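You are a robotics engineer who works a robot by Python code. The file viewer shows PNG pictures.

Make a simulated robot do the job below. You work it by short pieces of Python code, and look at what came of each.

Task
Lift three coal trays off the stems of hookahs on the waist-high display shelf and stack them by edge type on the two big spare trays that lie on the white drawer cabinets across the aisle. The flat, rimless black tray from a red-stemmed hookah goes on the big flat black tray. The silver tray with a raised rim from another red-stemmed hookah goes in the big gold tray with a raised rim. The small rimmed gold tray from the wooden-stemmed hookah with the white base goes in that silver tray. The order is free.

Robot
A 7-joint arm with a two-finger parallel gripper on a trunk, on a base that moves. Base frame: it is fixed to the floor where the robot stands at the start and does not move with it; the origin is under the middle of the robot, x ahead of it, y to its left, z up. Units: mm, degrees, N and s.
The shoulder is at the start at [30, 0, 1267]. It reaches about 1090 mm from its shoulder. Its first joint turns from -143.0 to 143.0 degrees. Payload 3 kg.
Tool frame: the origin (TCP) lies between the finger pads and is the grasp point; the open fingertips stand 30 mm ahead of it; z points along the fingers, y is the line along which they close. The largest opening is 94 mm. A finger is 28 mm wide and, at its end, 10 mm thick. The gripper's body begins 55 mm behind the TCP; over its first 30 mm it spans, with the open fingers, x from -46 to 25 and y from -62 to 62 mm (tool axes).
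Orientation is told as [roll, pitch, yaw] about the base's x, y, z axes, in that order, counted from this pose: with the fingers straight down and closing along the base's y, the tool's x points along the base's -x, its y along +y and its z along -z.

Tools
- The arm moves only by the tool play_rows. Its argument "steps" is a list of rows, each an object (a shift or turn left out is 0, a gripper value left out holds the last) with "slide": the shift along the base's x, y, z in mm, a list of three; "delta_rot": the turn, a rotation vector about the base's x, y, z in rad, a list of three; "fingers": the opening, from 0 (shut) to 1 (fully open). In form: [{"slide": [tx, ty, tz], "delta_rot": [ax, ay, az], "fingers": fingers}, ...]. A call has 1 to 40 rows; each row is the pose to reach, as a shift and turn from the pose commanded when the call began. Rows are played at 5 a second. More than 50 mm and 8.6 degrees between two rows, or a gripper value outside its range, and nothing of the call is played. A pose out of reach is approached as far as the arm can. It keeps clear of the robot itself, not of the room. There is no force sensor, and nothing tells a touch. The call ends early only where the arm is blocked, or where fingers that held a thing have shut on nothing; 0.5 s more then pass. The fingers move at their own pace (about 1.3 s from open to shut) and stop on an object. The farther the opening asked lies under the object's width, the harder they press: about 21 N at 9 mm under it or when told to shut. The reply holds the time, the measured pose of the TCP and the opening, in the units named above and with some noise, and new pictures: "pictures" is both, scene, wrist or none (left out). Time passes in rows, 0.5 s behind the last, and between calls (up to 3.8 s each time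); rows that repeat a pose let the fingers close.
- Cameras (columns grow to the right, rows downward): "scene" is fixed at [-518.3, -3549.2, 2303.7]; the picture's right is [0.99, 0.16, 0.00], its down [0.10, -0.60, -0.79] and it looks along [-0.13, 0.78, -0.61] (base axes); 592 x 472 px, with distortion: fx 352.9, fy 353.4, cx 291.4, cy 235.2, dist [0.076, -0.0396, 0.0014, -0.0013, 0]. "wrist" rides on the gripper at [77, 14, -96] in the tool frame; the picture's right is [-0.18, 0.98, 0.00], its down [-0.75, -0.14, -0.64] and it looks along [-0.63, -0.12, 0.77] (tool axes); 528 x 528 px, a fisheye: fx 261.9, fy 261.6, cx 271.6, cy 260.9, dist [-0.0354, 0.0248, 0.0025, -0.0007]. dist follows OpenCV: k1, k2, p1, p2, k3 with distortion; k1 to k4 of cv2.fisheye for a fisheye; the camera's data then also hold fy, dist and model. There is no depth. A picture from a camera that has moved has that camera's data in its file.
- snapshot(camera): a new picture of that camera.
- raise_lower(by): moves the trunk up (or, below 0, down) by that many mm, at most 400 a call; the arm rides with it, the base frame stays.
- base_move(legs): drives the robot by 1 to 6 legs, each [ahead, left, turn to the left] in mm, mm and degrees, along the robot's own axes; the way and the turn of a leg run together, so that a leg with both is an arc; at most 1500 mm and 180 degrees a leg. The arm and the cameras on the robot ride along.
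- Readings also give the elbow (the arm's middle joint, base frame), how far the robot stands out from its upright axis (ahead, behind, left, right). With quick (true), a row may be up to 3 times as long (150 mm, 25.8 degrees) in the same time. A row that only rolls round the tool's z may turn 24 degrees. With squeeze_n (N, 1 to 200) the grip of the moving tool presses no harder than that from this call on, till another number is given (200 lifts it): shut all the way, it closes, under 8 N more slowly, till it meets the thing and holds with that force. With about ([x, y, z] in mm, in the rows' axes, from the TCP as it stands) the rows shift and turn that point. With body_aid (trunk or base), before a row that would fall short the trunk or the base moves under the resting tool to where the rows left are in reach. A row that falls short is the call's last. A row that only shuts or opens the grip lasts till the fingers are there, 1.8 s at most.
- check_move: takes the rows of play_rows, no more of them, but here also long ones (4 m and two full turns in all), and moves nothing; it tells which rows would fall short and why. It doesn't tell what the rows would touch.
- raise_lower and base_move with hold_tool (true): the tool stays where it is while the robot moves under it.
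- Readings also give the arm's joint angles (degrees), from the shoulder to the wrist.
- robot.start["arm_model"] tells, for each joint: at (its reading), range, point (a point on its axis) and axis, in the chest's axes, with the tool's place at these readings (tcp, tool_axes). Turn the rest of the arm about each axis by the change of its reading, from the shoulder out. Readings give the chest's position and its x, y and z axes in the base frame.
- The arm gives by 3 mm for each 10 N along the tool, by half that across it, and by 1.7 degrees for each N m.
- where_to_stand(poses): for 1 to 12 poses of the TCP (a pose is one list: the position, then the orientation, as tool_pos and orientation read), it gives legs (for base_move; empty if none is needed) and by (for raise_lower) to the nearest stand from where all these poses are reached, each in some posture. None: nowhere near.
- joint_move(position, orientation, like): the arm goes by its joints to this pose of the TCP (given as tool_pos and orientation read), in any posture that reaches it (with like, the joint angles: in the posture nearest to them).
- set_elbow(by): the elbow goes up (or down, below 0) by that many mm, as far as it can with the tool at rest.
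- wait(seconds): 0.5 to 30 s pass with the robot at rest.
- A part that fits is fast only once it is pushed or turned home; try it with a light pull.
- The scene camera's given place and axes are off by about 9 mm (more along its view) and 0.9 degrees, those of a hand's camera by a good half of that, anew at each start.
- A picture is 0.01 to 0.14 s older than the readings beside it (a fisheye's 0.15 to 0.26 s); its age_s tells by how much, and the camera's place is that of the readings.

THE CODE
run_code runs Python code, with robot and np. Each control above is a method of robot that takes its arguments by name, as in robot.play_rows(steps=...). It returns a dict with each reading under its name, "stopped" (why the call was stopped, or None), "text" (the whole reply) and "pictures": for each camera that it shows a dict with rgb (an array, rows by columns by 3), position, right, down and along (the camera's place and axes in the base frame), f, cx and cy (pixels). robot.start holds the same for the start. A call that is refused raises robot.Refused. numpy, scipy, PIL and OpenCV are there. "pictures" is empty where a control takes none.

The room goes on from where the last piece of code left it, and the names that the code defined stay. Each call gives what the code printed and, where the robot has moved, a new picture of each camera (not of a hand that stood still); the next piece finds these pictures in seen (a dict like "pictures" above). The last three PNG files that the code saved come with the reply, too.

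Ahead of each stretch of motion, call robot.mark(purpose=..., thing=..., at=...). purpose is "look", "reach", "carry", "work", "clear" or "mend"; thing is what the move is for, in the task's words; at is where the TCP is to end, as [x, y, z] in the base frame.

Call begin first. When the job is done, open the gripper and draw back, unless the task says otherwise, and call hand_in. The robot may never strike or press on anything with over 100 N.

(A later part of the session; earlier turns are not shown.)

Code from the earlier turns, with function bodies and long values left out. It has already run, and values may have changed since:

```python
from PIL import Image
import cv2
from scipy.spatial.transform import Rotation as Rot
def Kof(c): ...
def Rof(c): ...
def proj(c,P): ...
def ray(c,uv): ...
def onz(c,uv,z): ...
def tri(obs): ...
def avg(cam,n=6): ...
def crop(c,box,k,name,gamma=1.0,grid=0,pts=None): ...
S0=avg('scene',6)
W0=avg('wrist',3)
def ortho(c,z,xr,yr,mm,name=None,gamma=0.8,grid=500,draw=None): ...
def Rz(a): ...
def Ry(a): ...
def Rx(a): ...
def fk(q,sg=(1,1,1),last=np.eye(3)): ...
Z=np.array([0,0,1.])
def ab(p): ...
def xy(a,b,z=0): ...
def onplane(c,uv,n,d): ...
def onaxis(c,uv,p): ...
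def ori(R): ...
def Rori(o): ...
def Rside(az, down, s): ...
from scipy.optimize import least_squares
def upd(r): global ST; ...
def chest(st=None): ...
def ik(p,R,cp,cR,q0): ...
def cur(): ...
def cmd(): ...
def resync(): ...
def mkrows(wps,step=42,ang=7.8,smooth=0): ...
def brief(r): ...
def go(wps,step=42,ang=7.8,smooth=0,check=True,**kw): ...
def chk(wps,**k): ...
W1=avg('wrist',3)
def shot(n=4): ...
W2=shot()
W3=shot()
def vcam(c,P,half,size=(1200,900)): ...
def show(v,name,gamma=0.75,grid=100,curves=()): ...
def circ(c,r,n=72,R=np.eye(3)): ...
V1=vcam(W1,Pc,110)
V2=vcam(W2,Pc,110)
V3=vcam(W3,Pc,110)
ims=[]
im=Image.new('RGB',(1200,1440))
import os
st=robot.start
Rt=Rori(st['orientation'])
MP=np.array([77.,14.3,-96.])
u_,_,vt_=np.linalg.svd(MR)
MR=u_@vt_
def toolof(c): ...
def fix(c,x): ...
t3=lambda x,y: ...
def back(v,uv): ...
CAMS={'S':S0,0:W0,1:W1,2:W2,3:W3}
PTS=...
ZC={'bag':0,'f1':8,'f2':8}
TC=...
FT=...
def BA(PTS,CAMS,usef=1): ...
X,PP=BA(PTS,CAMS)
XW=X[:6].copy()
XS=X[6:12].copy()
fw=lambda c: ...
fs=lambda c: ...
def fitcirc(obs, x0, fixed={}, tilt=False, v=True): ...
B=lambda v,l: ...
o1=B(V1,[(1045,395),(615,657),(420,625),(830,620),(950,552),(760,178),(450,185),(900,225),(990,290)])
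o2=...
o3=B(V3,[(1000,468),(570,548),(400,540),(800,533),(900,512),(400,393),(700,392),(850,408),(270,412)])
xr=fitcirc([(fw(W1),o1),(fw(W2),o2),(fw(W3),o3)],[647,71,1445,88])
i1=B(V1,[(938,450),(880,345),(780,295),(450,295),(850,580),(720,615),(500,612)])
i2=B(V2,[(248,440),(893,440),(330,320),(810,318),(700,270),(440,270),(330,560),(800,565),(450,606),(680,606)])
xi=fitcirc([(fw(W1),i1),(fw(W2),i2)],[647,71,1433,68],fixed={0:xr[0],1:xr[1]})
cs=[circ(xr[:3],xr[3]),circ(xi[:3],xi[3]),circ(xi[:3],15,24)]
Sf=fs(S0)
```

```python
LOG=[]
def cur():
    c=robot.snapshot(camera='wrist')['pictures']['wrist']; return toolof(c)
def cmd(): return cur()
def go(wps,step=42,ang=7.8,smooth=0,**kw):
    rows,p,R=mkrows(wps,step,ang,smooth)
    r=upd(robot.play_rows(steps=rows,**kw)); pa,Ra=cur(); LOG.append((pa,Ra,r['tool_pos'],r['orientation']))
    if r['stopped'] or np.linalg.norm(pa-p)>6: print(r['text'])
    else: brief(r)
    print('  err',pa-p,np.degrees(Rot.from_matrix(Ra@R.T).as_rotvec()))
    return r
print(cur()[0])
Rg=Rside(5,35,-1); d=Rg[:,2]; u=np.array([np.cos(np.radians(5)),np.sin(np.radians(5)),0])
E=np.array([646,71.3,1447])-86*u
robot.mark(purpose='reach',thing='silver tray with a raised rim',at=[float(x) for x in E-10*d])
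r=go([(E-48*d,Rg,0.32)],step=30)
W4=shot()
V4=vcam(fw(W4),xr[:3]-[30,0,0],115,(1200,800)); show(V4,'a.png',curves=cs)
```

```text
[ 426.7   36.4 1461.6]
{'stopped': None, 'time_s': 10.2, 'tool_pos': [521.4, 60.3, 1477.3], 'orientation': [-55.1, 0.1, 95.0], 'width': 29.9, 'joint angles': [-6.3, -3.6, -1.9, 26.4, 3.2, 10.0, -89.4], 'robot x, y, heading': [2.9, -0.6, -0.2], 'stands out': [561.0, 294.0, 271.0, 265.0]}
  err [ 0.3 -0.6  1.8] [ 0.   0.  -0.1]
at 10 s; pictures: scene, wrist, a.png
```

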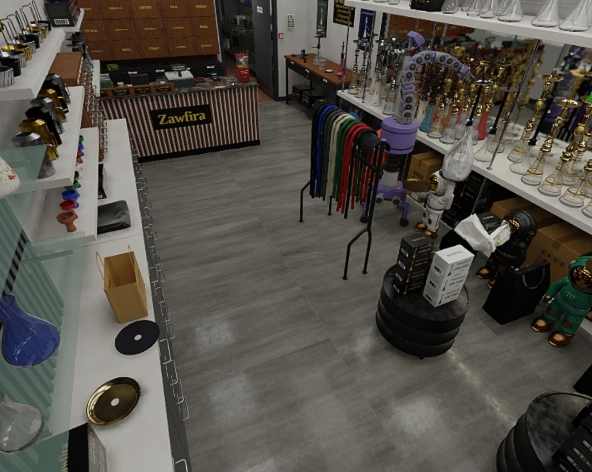

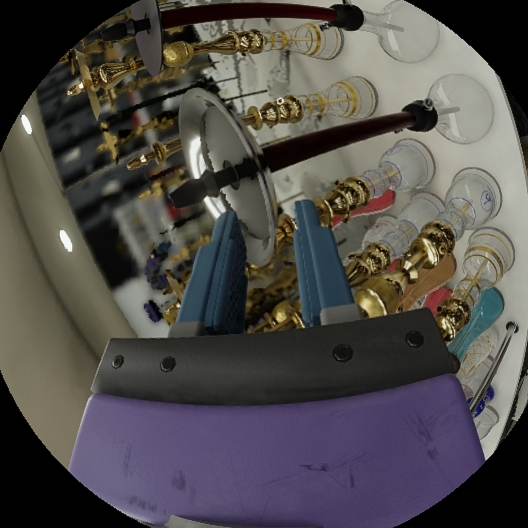

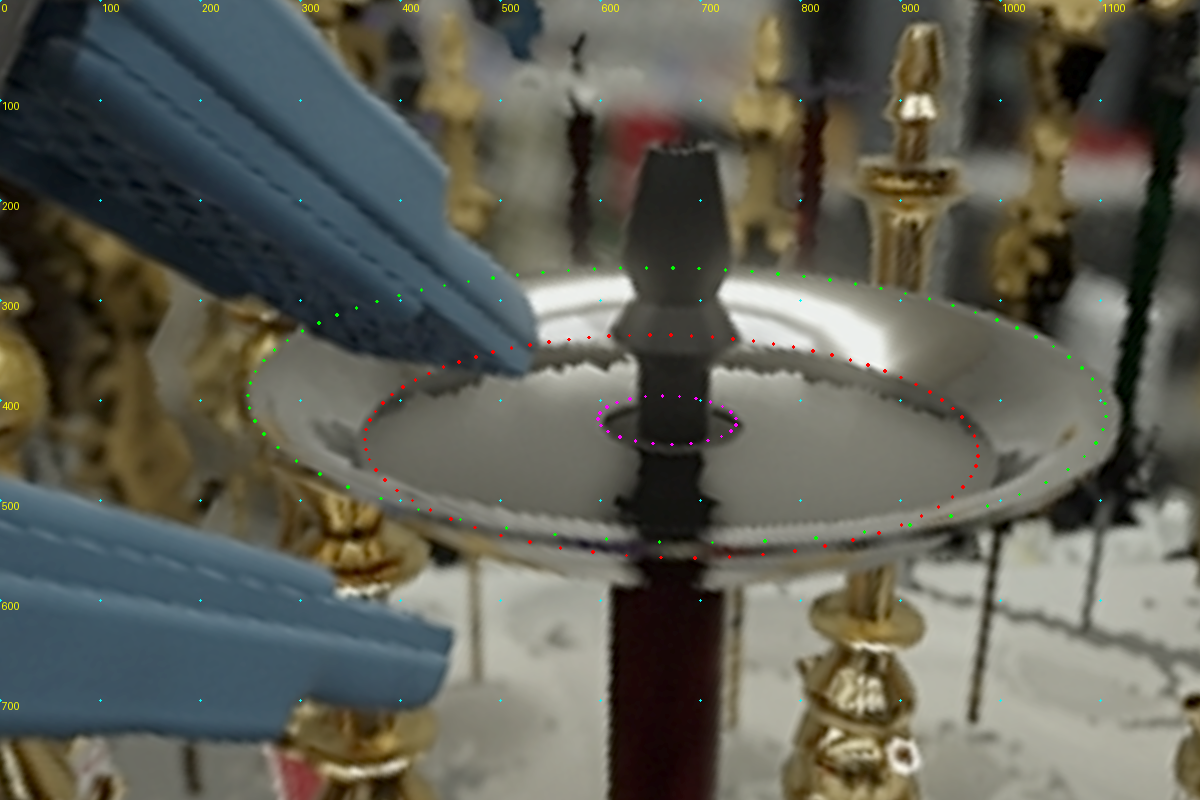

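```python
o4=B(V4,[(247,395),(1118,420),(660,549),(500,535),(850,537),(1000,503),(350,487),(560,274),(780,272),(900,290),(1020,328),(1080,465)])
xr=fitcirc([(fw(W1),o1),(fw(W2),o2),(fw(W3),o3),(fw(W4),o4)],[647,71,1445,88])
print(tri([(fw(W1),back(V1,(614,175))),(fw(W2),back(V2,(566,160))),(fw(W3),back(V3,(573,235))),(fw(W4),back(V4,(682,150)))]))
E=np.array([xr[0],xr[1],xr[2]-0.3])-xr[3]*u
r=go([(E-9*d,Rg)],step=14)
print(E-9*d)
W5=shot()
cs=[circ(xr[:3],xr[3]),circ([*xr[:2],1433],66),circ([*xr[:2],1433],15,24)]
show(vcam(fw(W5),xr[:3]-[30,0,0],115,(1200,800)),'a.png',curves=cs)
```

```text
circle [ 645.2   70.7 1448.1   86.3    0.     0. ] rms px 0.64
(array([ 647.4,   71. , 1491.7]), array([0.3, 0.8, 0.2, 1. ]))
{'stopped': None, 'time_s': 12.0, 'tool_pos': [553.6, 63.0, 1452.0], 'orientation': [-54.8, 0.1, 95.5], 'width': 29.9, 'joint angles': [-6.4, -1.9, -1.4, 26.4, 2.5, 8.4, -89.6], 'robot x, y, heading': [2.8, -0.6, -0.2], 'stands out': [593.0, 294.0, 271.0, 265.0]}
  err [ 0.9  1.9 -1.9] [-0.2  0.1  0.4]
[ 551.9   62.6 1452.9]
at 12 s; pictures: scene, wrist, a.png
```

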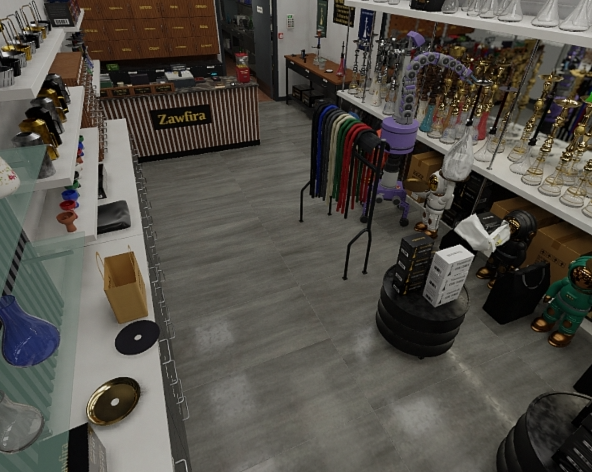

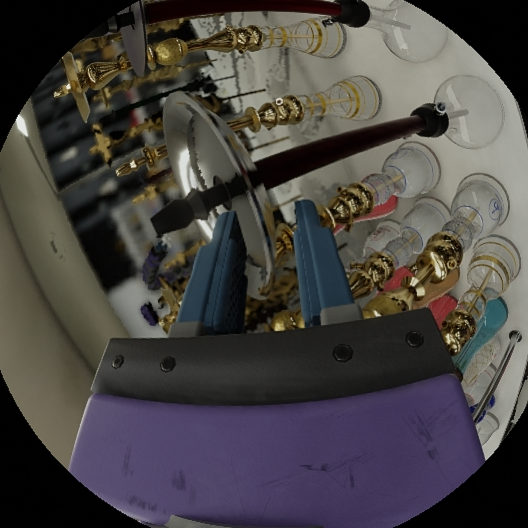

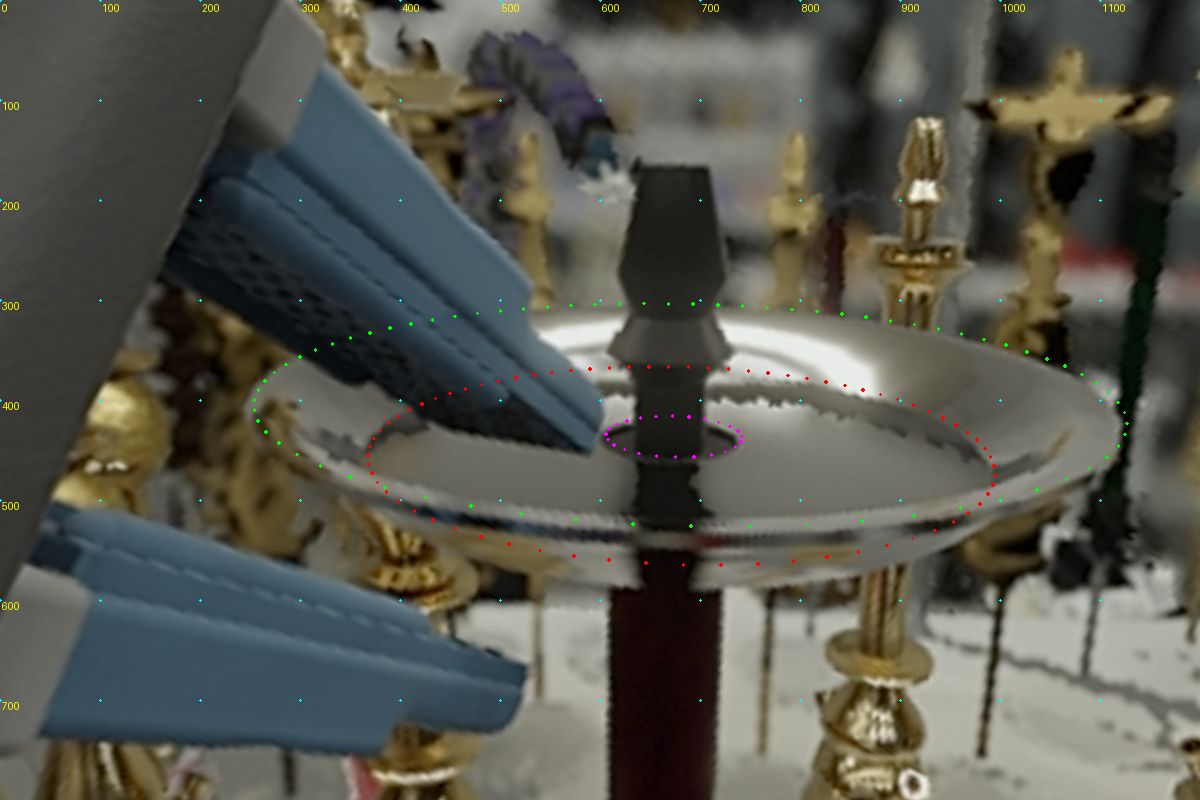

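```python
V5=vcam(fw(W5),xr[:3]-[30,0,0],115,(1200,800))
o5=B(V5,[(252,405),(1122,428),(700,538),(560,527),(470,515),(850,528),(1000,502),(1080,470),(340,482),(580,305),(780,307),(900,322),(1020,350),(1085,382)])
x5=fitcirc([(fw(W5),o5)],xr[:4],fixed={3:86.3})
pt,Rt=toolof(W5); print('centre in tool',Rt.T@(x5[:3]-pt),'edge in tool',Rt.T@(x5[:3]-86.3*u-pt))
```

```text
circle [ 644.1   71.3 1447.5   86.3    0.     0. ] rms px 0.78
centre in tool [  1.8 -49.8  76.9] edge in tool [ 1.2 -0.1  6.4]
at 12 s; pictures: none, as the robot has not moved
```

```python
r=upd(robot.play_rows(steps=[{'fingers':0.0}])); brief(r)
W6=shot()
V6=vcam(fw(W6),xr[:3]-[30,0,0],115,(1200,800)); show(V6,'a.png',curves=[circ(x5[:3],86.3),circ([*x5[:2],x5[2]-15],15,24)])
print(toolof(W6)[0],ori(toolof(W6)[1]))
```

```text
{'stopped': 'stopped in row 1: the held thing left the tool; the commanded pose is now the measured one', 'time_s': 13.0, 'tool_pos': [553.3, 62.8, 1452.4], 'orientation': [-54.8, 0.1, 95.5], 'width': 0.2, 'joint angles': [-6.4, -1.9, -1.4, 26.3, 2.5, 8.5, -89.6], 'robot x, y, heading': [2.7, -0.6, -0.2], 'stands out': [583.0, 294.0, 271.0, 265.0]}
[ 552.2   64.1 1451.8] [-54.7   0.2  95.5]
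at 14 s; pictures: scene, wrist, a.png
```

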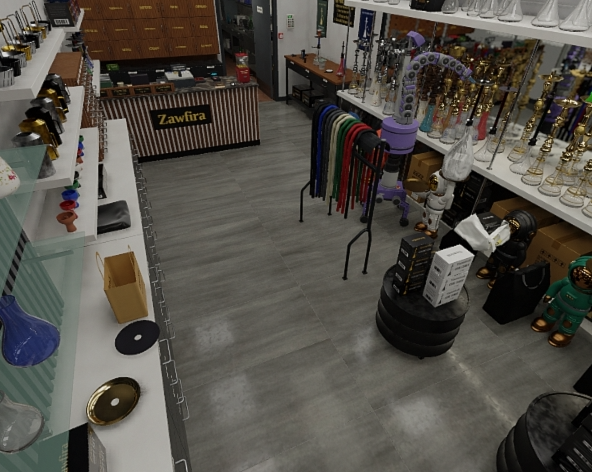

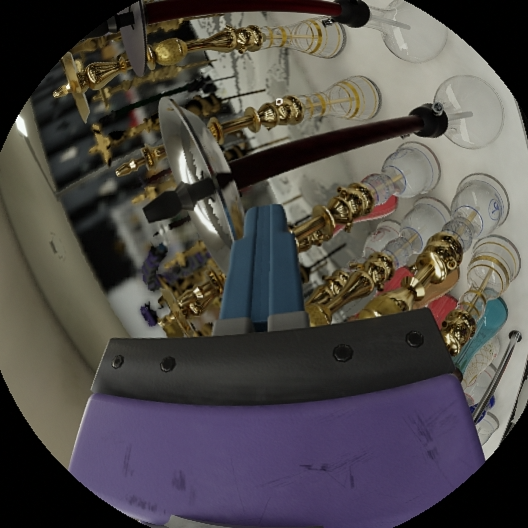

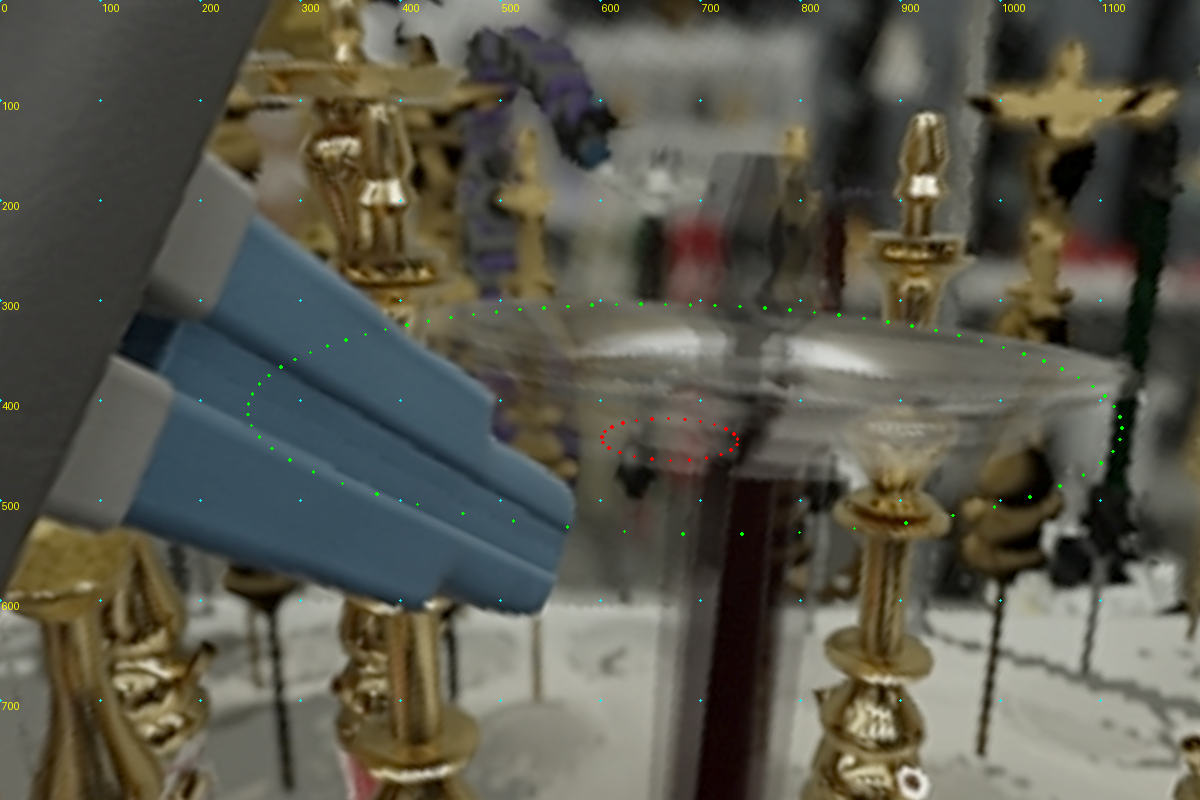

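```python
seq=[]
for i in range(6):
    rr=robot.snapshot(camera='wrist'); seq.append(rr['pictures']['wrist']); print(rr.get('time_s'),rr['text'])
im=Image.new('RGB',(528*3,528*2))
for i,c in enumerate(seq): im.paste(Image.fromarray(c['rgb']),((i%3)*528,(i//3)*528))
im.save('a.png')
show(vcam(fw(seq[-1]),xr[:3]-[30,0,0],115,(1200,800)),'b.png',curves=[circ(x5[:3],86.3)])
S2=avg('scene',1); crop(S2,(420,30,550,180),8,'c.png',0.7,10)
```

```text
None taken
None taken
None taken
None taken
None taken
None taken
at 14 s; pictures: a.png, b.png, c.png
```

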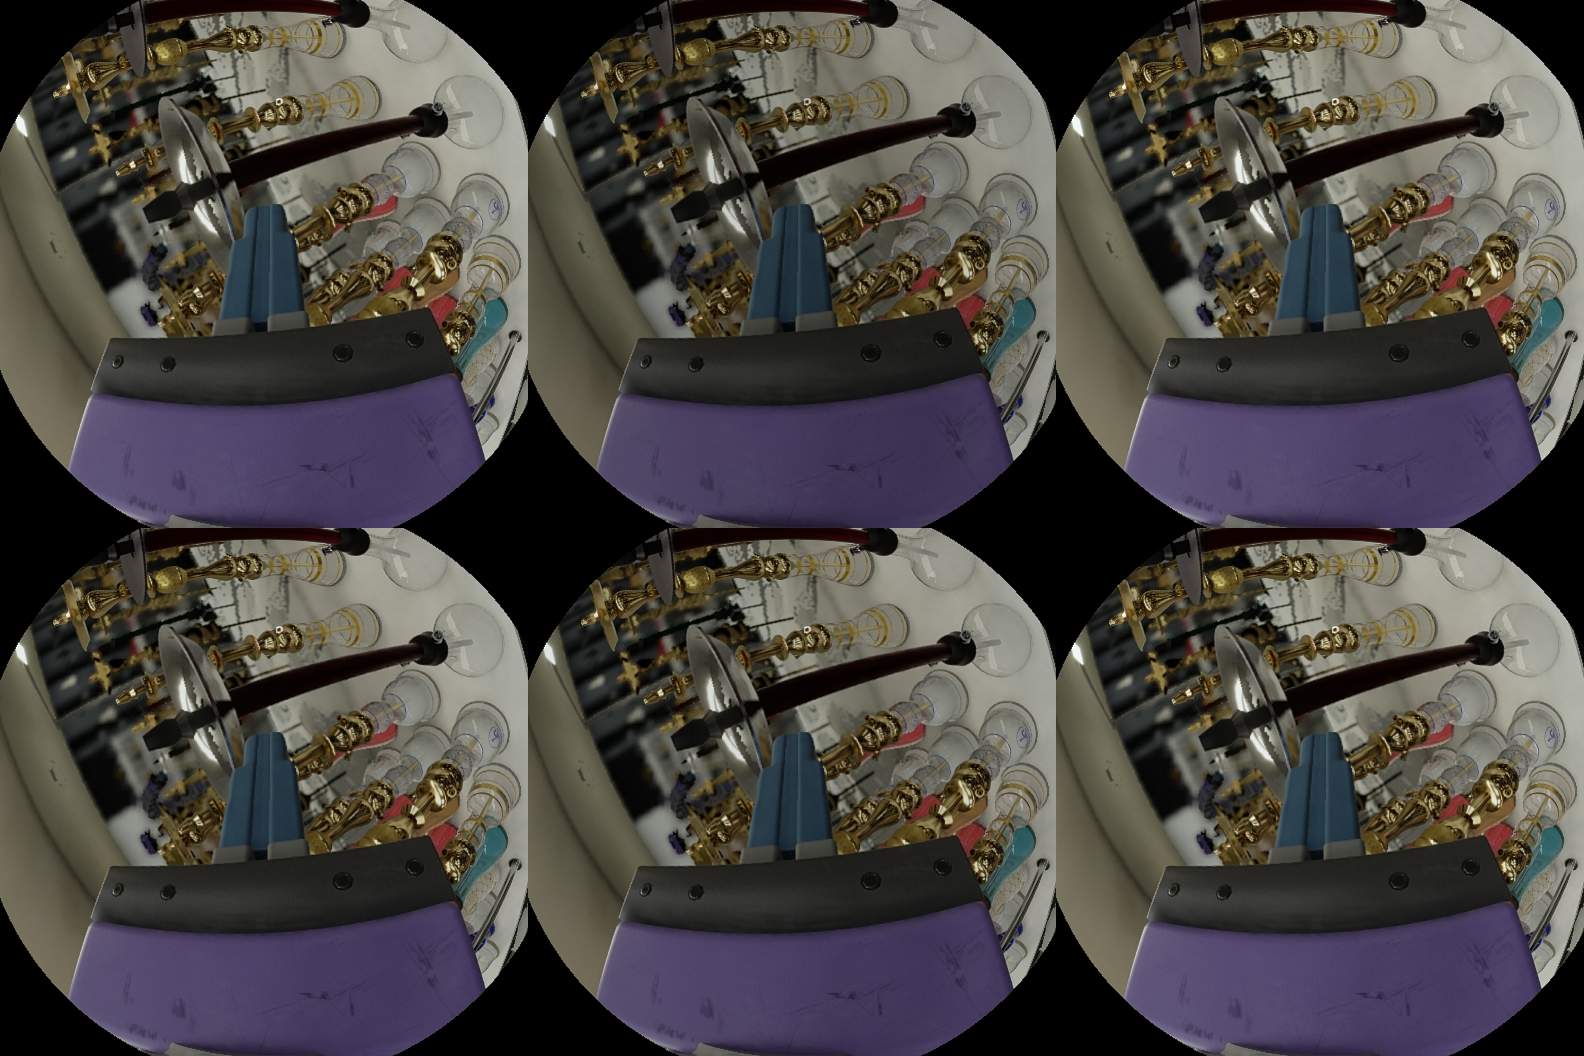

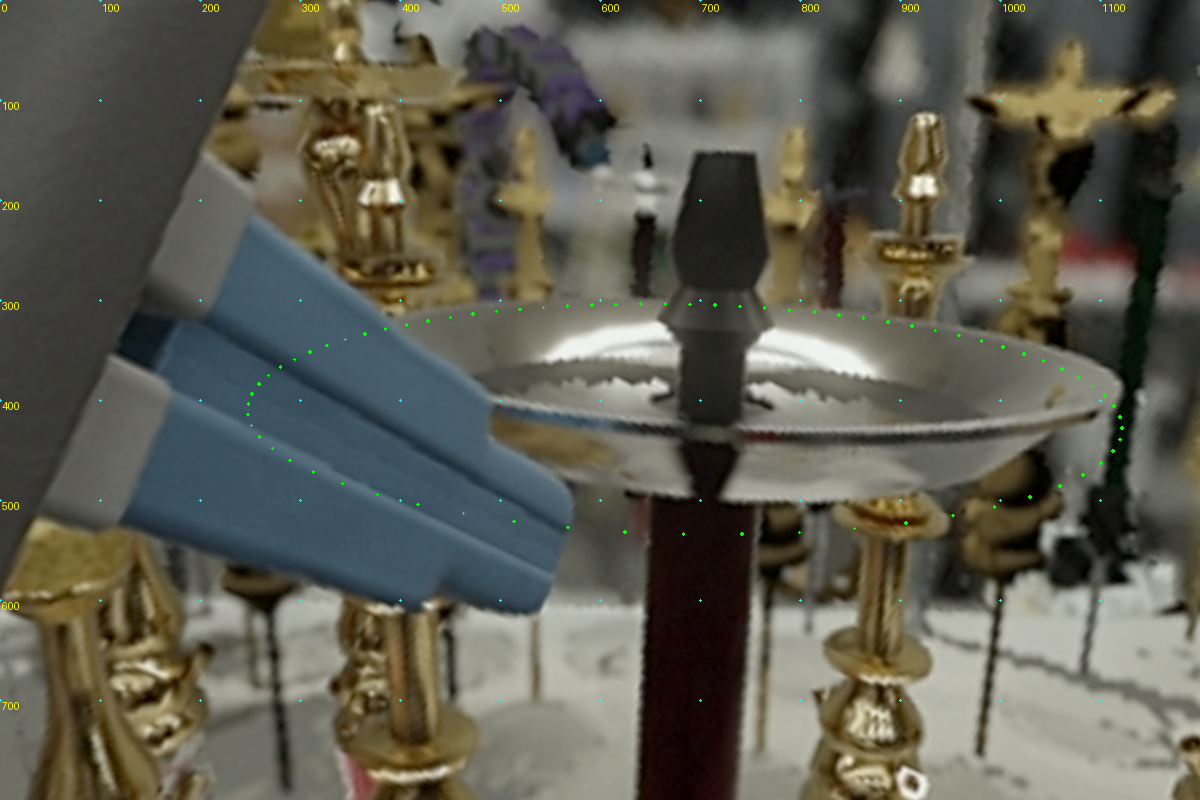

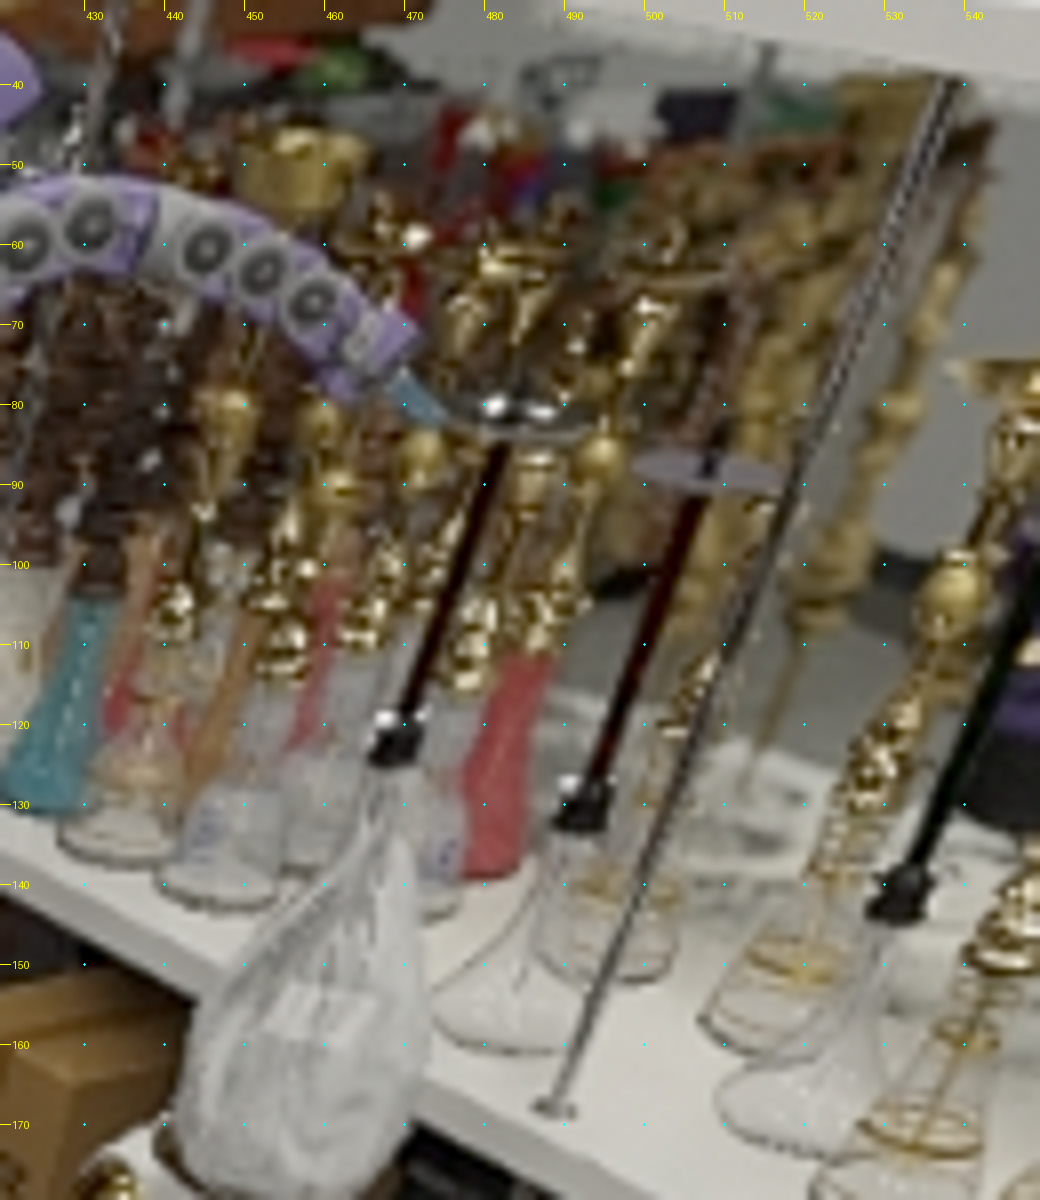

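```python
W7=shot()
V7=vcam(fw(W7),xr[:3]-[30,0,0],115,(1200,800))
o7=B(V7,[(1121,390),(1080,418),(1000,428),(900,434),(800,436),(640,428),(560,418),(500,408),(430,312),(520,302),(620,299),(830,308),(900,316),(1020,340),(1085,362)])
x7=fitcirc([(fw(W7),o7)],[668,71,1450,86.3],fixed={3:86.3},tilt=True)
pt,Rt=toolof(W7); R7=Rot.from_rotvec(np.radians([x7[4],x7[5],0])).as_matrix()
for rr_,dz in ((86.3,0),(66,-18),(86.3,-18)):
    C=(circ(x7[:3]+R7[:,2]*dz,rr_,360,R7)-pt)@Rt; i=np.argmin(C[:,2]); print(rr_,dz,C[i])
def fing(pt,Rt,w):
    P=[]
    for s in(1,-1):
        for x in(14,-14):
            for z in np.arange(-40,30.1,2.5): P.append((x,s*w/2,z))
            for y in np.arange(0,10.1,2): P.append((x,s*(w/2+y),30))
        for x in np.arange(-14,14,2): P.append((x,s*w/2,30))
    return pt+np.array(P)@Rt.T
show(V7,'a.png',curves=[circ(x7[:3],86.3,90,R7),circ(x7[:3]-17*R7[:,2],66,90,R7),fing(pt,Rt,0.2)])
pt5,Rt5=toolof(W5)
show(V5,'b.png',curves=[circ(x5[:3],86.3,90),circ(x5[:3]-[0,0,17],66,90),fing(pt5,Rt5,29.9)])
# finger side face in tool plane x=14
tc=fix(TC,XW); ys=np.arange(-45,45,0.1); zs=np.arange(-60,45,0.1); Zg,Yg=np.meshgrid(zs,ys)
out=[]
for W in (W7,W5):
    uv=proj(tc,np.c_[np.full(Zg.size,14.),Yg.ravel(),Zg.ravel()]).astype(np.float32)
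    a=cv2.remap(W['rgb'],uv[:,0].reshape(Zg.shape),uv[:,1].reshape(Zg.shape),cv2.INTER_CUBIC); a=(255*(a/255.)**0.7).astype(np.uint8)
    a[50::100,::4]=(255,255,0); a[::4,::100]=(255,255,0); out.append(a[150:750] if W is W7 else a)
Image.fromarray(np.vstack(out)).save('c.png')
```

```text
circle [ 672.    74.  1448.6   86.3   -0.     3.3] rms px 0.35
86.3 0 [  1.1 -21.2  27.2]
66 -18 [  1.1 -16.7  54. ]
86.3 -18 [ 0.9 -5.9 36.8]
at 14 s; pictures: a.png, b.png, c.png
```

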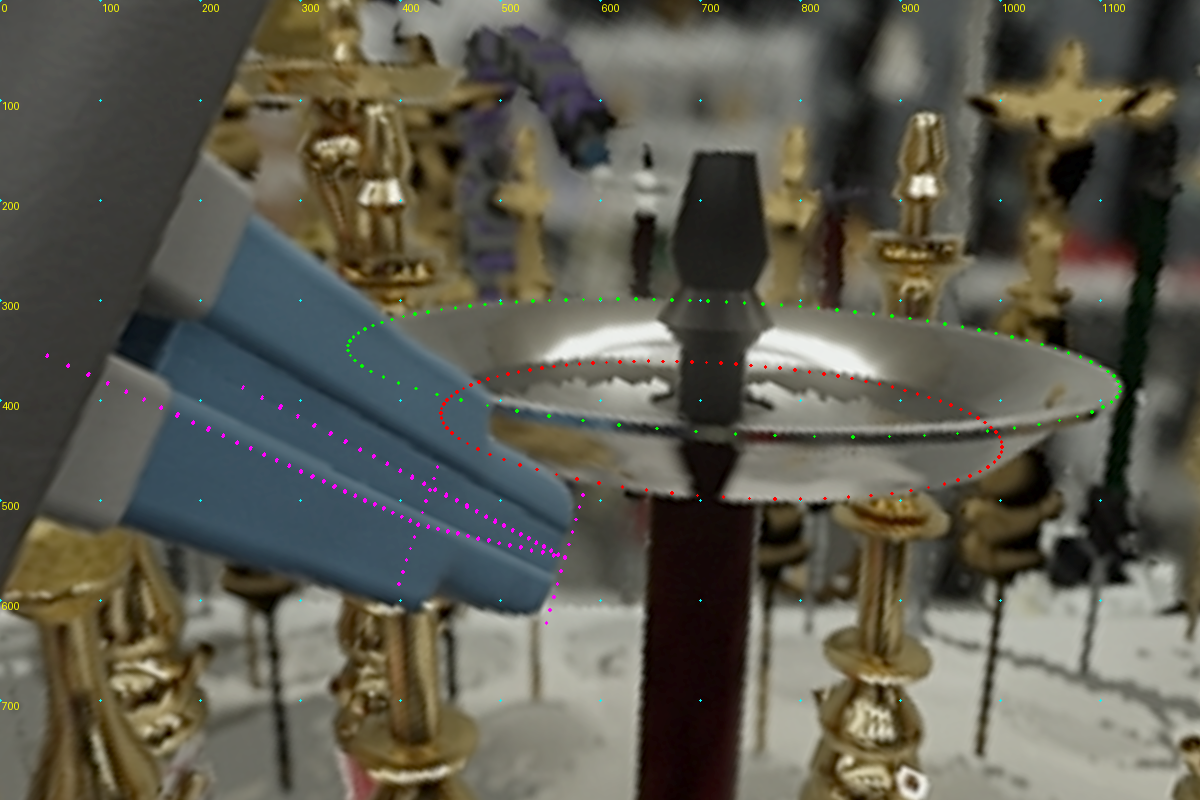

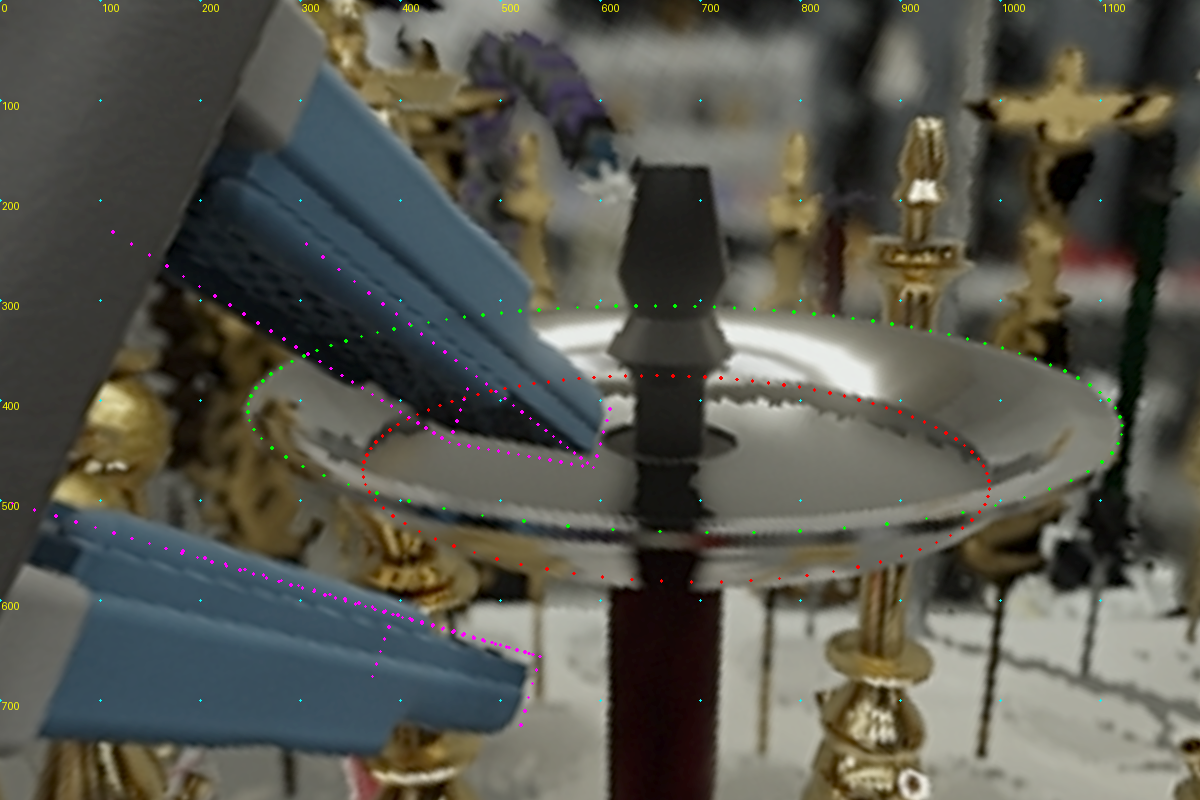

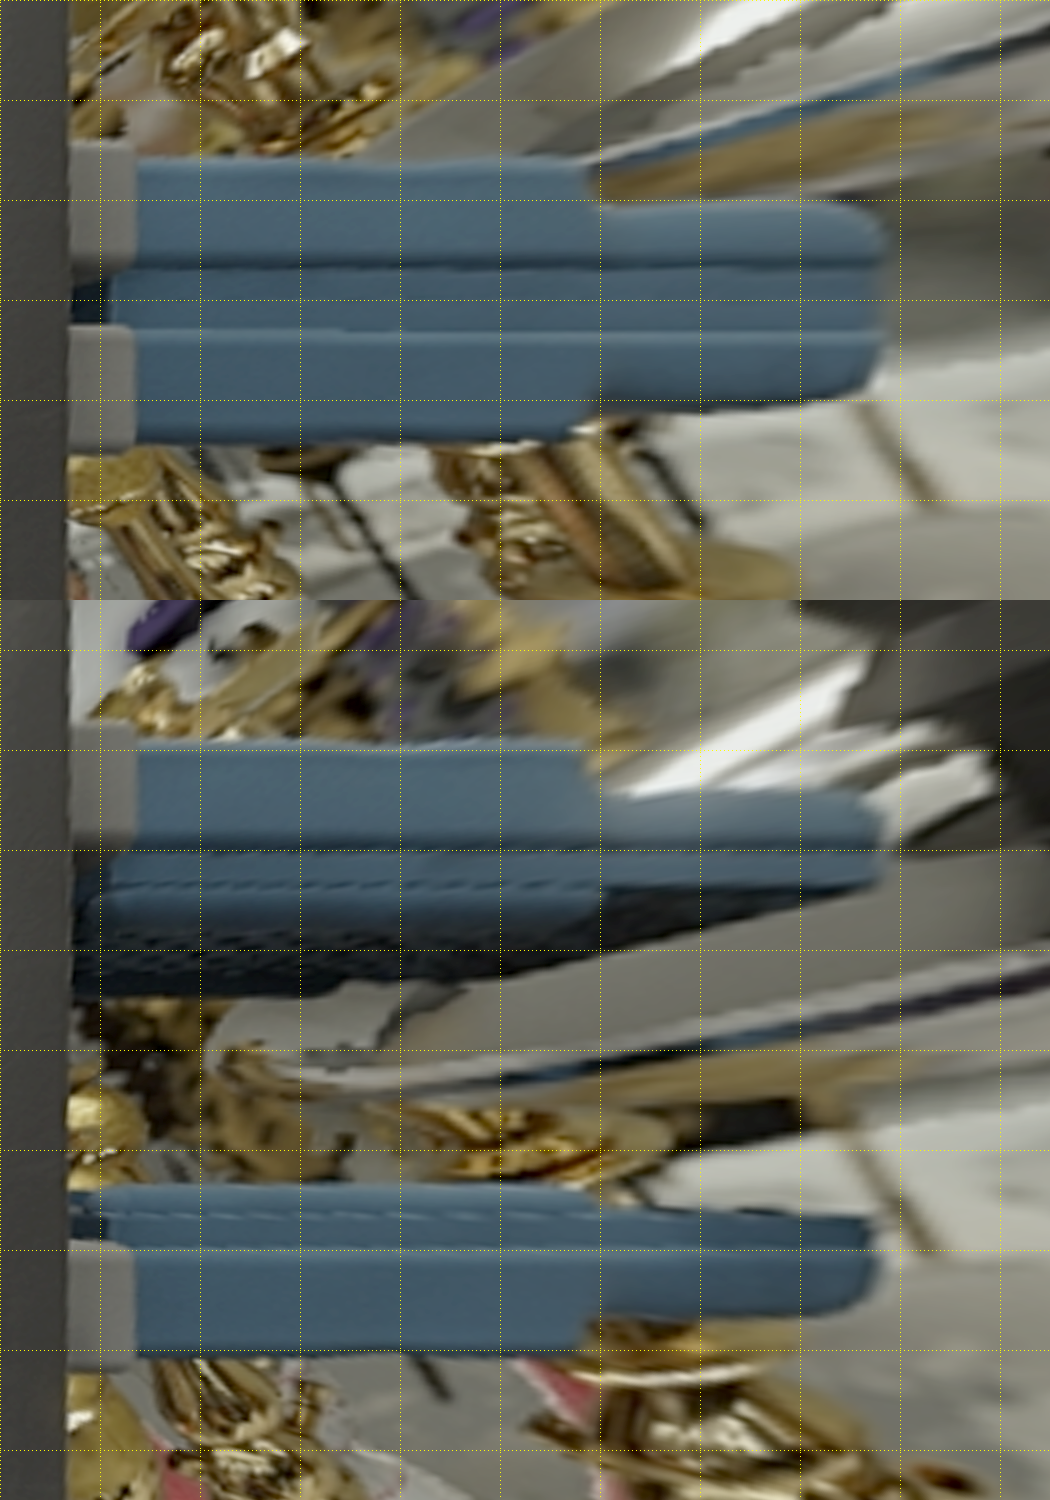

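```python
Ph=(647,71,1020)
A=vcam(fw(W5),Ph,130,(600,1100)); Bv=vcam({**fw(W5),'rgb':W7['rgb']},Ph,130,(600,1100))
im=Image.new('RGB',(1200,1100)); im.paste(show(A,None),(0,0)); im.paste(show(Bv,None),(600,0)); im.save('a.png')
dif=np.abs(W5['rgb'].astype(float)/W5['rgb'][420:500,150:350].mean()-W7['rgb'].astype(float)/W7['rgb'][420:500,150:350].mean()).mean(2)
Image.fromarray(np.clip(dif*300,0,255).astype(np.uint8)).resize((1320,1320)).save('b.png')
Ph=(647,71,1330)
A=vcam(fw(W5),Ph,100,(500,1300)); Bv=vcam({**fw(W5),'rgb':W7['rgb']},Ph,100,(500,1300)); Cv=vcam({**fw(W5),'rgb':W6['rgb']},Ph,100,(500,1300))
im=Image.new('RGB',(1500,1300)); im.paste(show(A,None),(0,0)); im.paste(show(Bv,None),(500,0)); im.paste(show(Cv,None),(1000,0)); im.save('c.png')
```

```text
at 14 s; pictures: a.png, b.png, c.png
```

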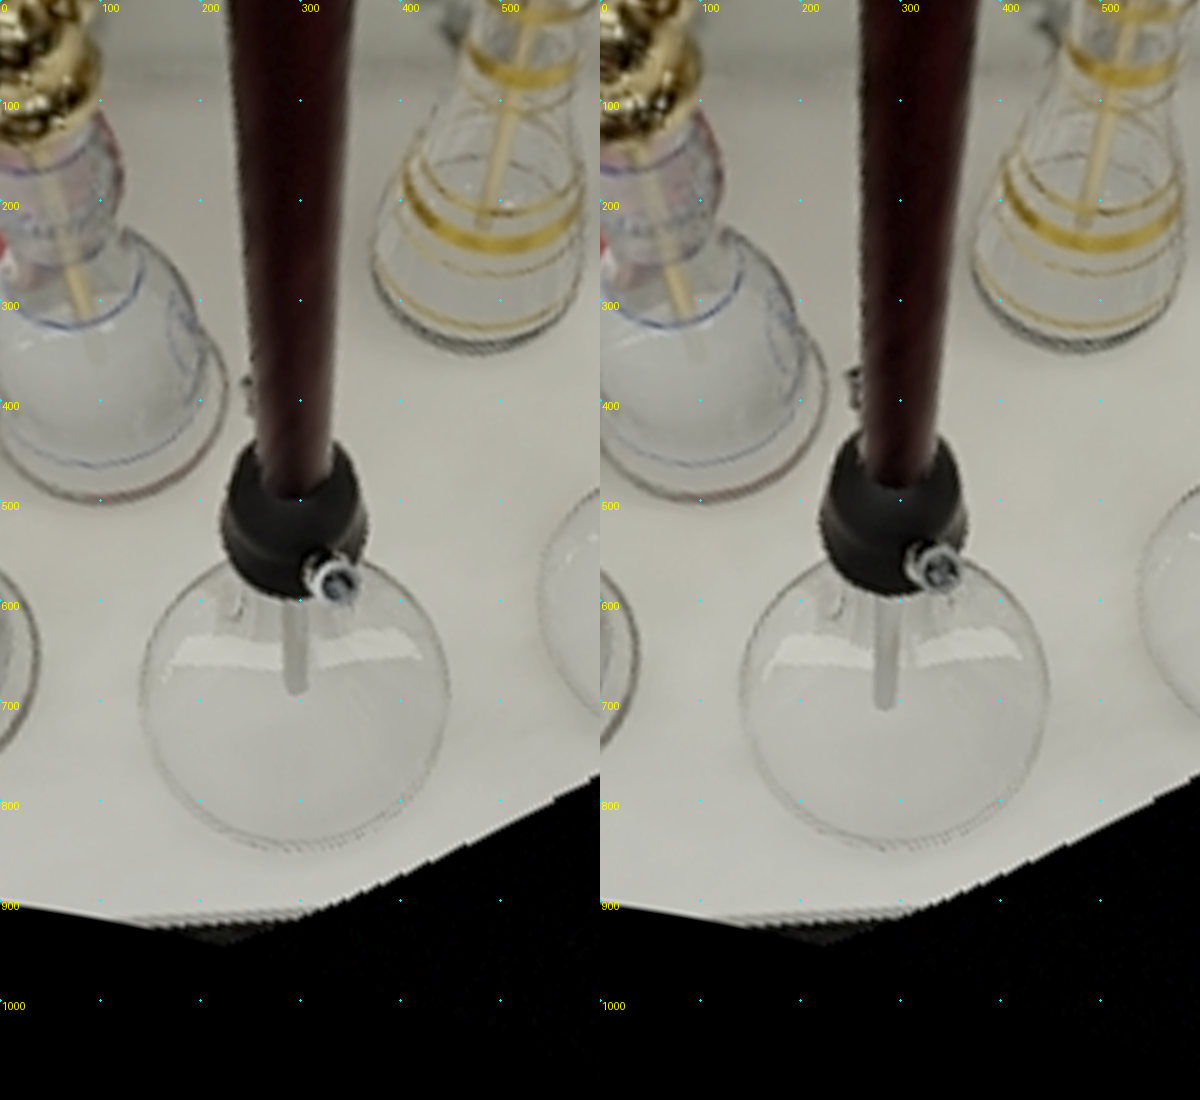

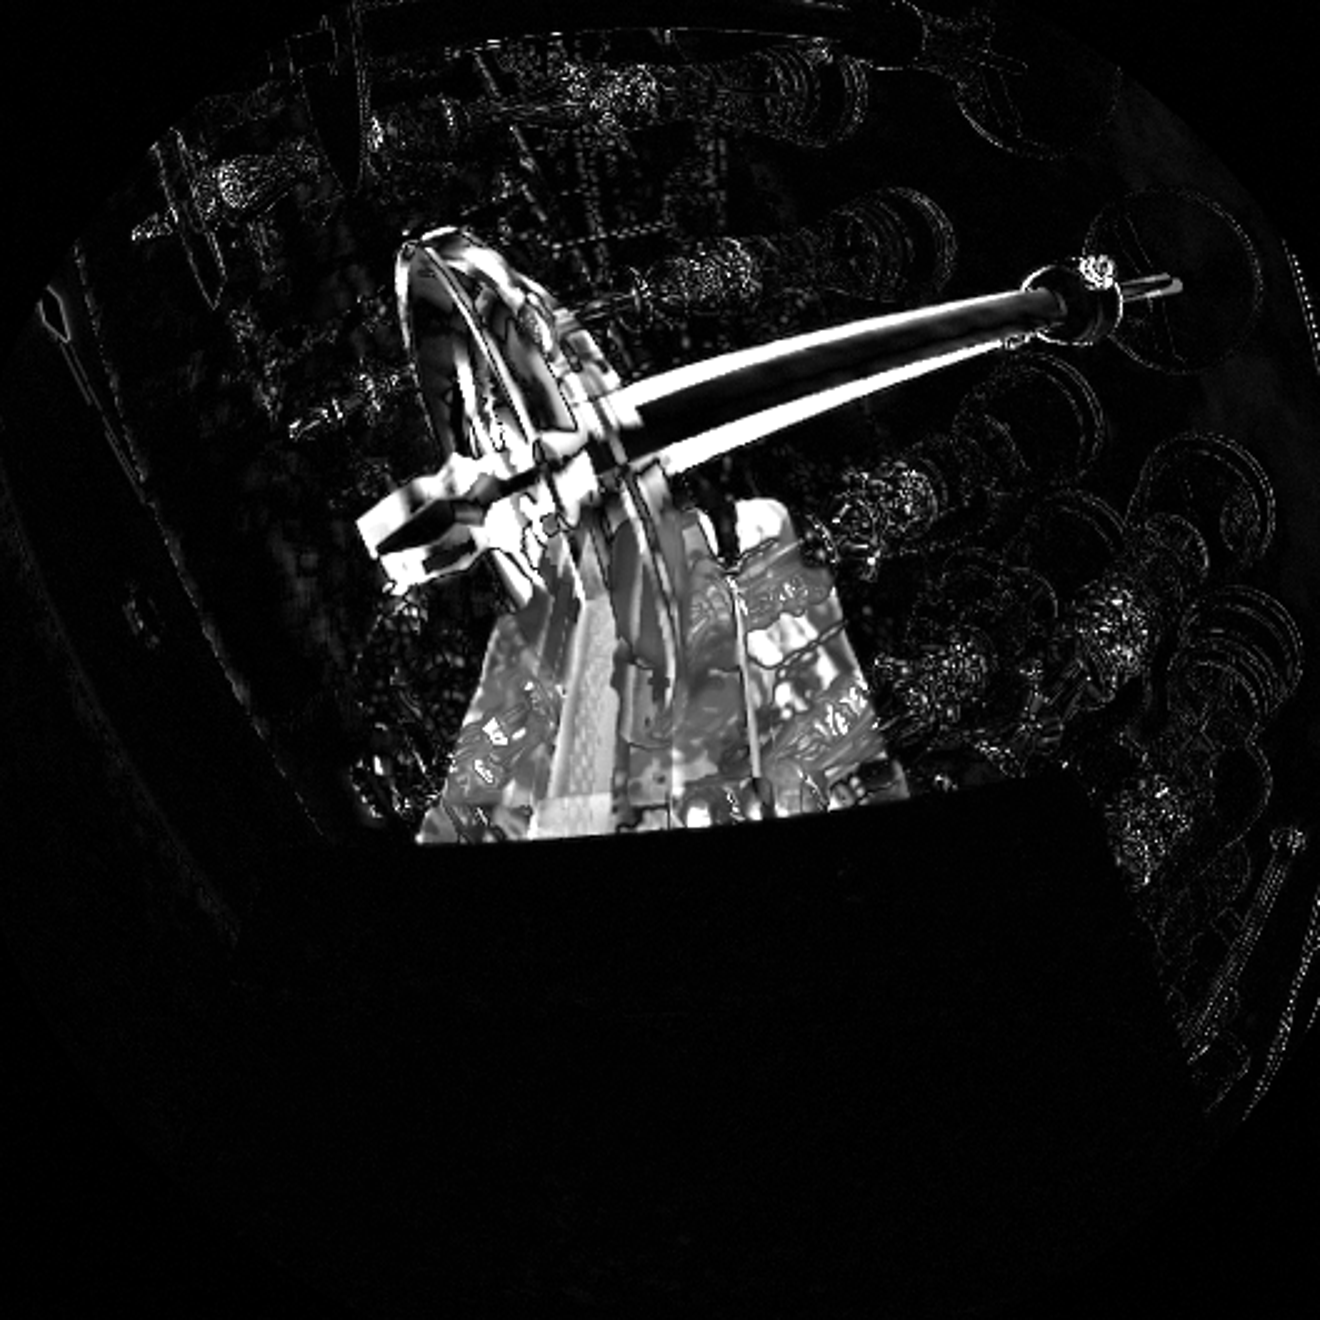

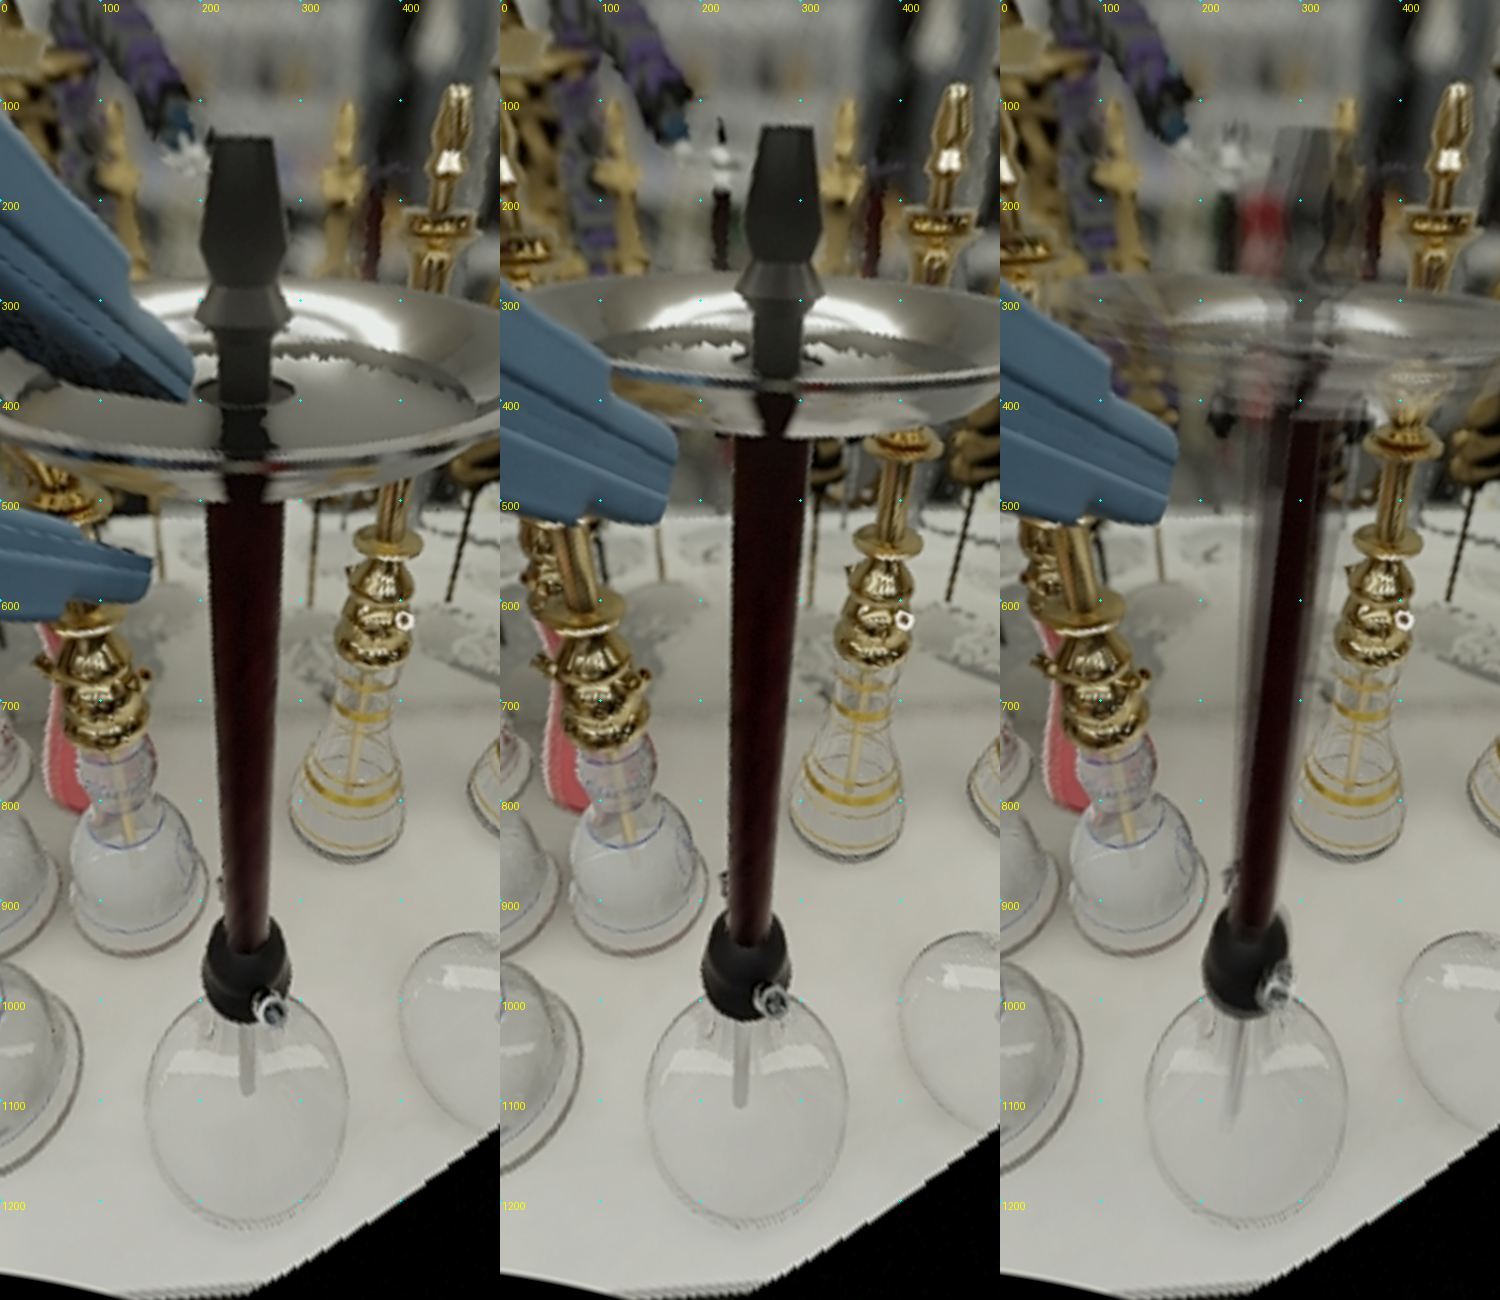

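```python
c5=fw(W5); c7={**c5,'rgb':W7['rgb']}
A=vcam(c5,(650,70,1455),45,(700,900)); Bv=vcam(c7,(650,70,1455),45,(700,900))
im=Image.new('RGB',(1400,900)); im.paste(show(A,None,grid=50,gamma=0.6),(0,0)); im.paste(show(Bv,None,grid=50,gamma=0.6),(700,0)); im.save('a.png')
def tilted(disp,az):
    dv=np.array([np.cos(np.radians(az)),np.sin(np.radians(az)),0]); piv=np.array([x5[0],x5[1],1055])+20*dv
    R=Rot.from_rotvec(np.cross(Z,dv)*disp/392).as_matrix(); return piv+R@(x5[:3]-piv),R
cv_=[]
for dd in (16,21,26):
    c_,R_=tilted(dd,{16:-12,21:-2,26:5}[dd]); cv_.append(circ(c_,86.3,120,R_))
show(vcam(c7,(655,70,1445),105,(1600,600)),'b.png',curves=cv_)
show(vcam(c5,(655,70,1445),115,(1600,600)),'c.png',curves=[circ(x5[:3],86.3,120)])
```

```text
at 14 s; pictures: a.png, b.png, c.png
```

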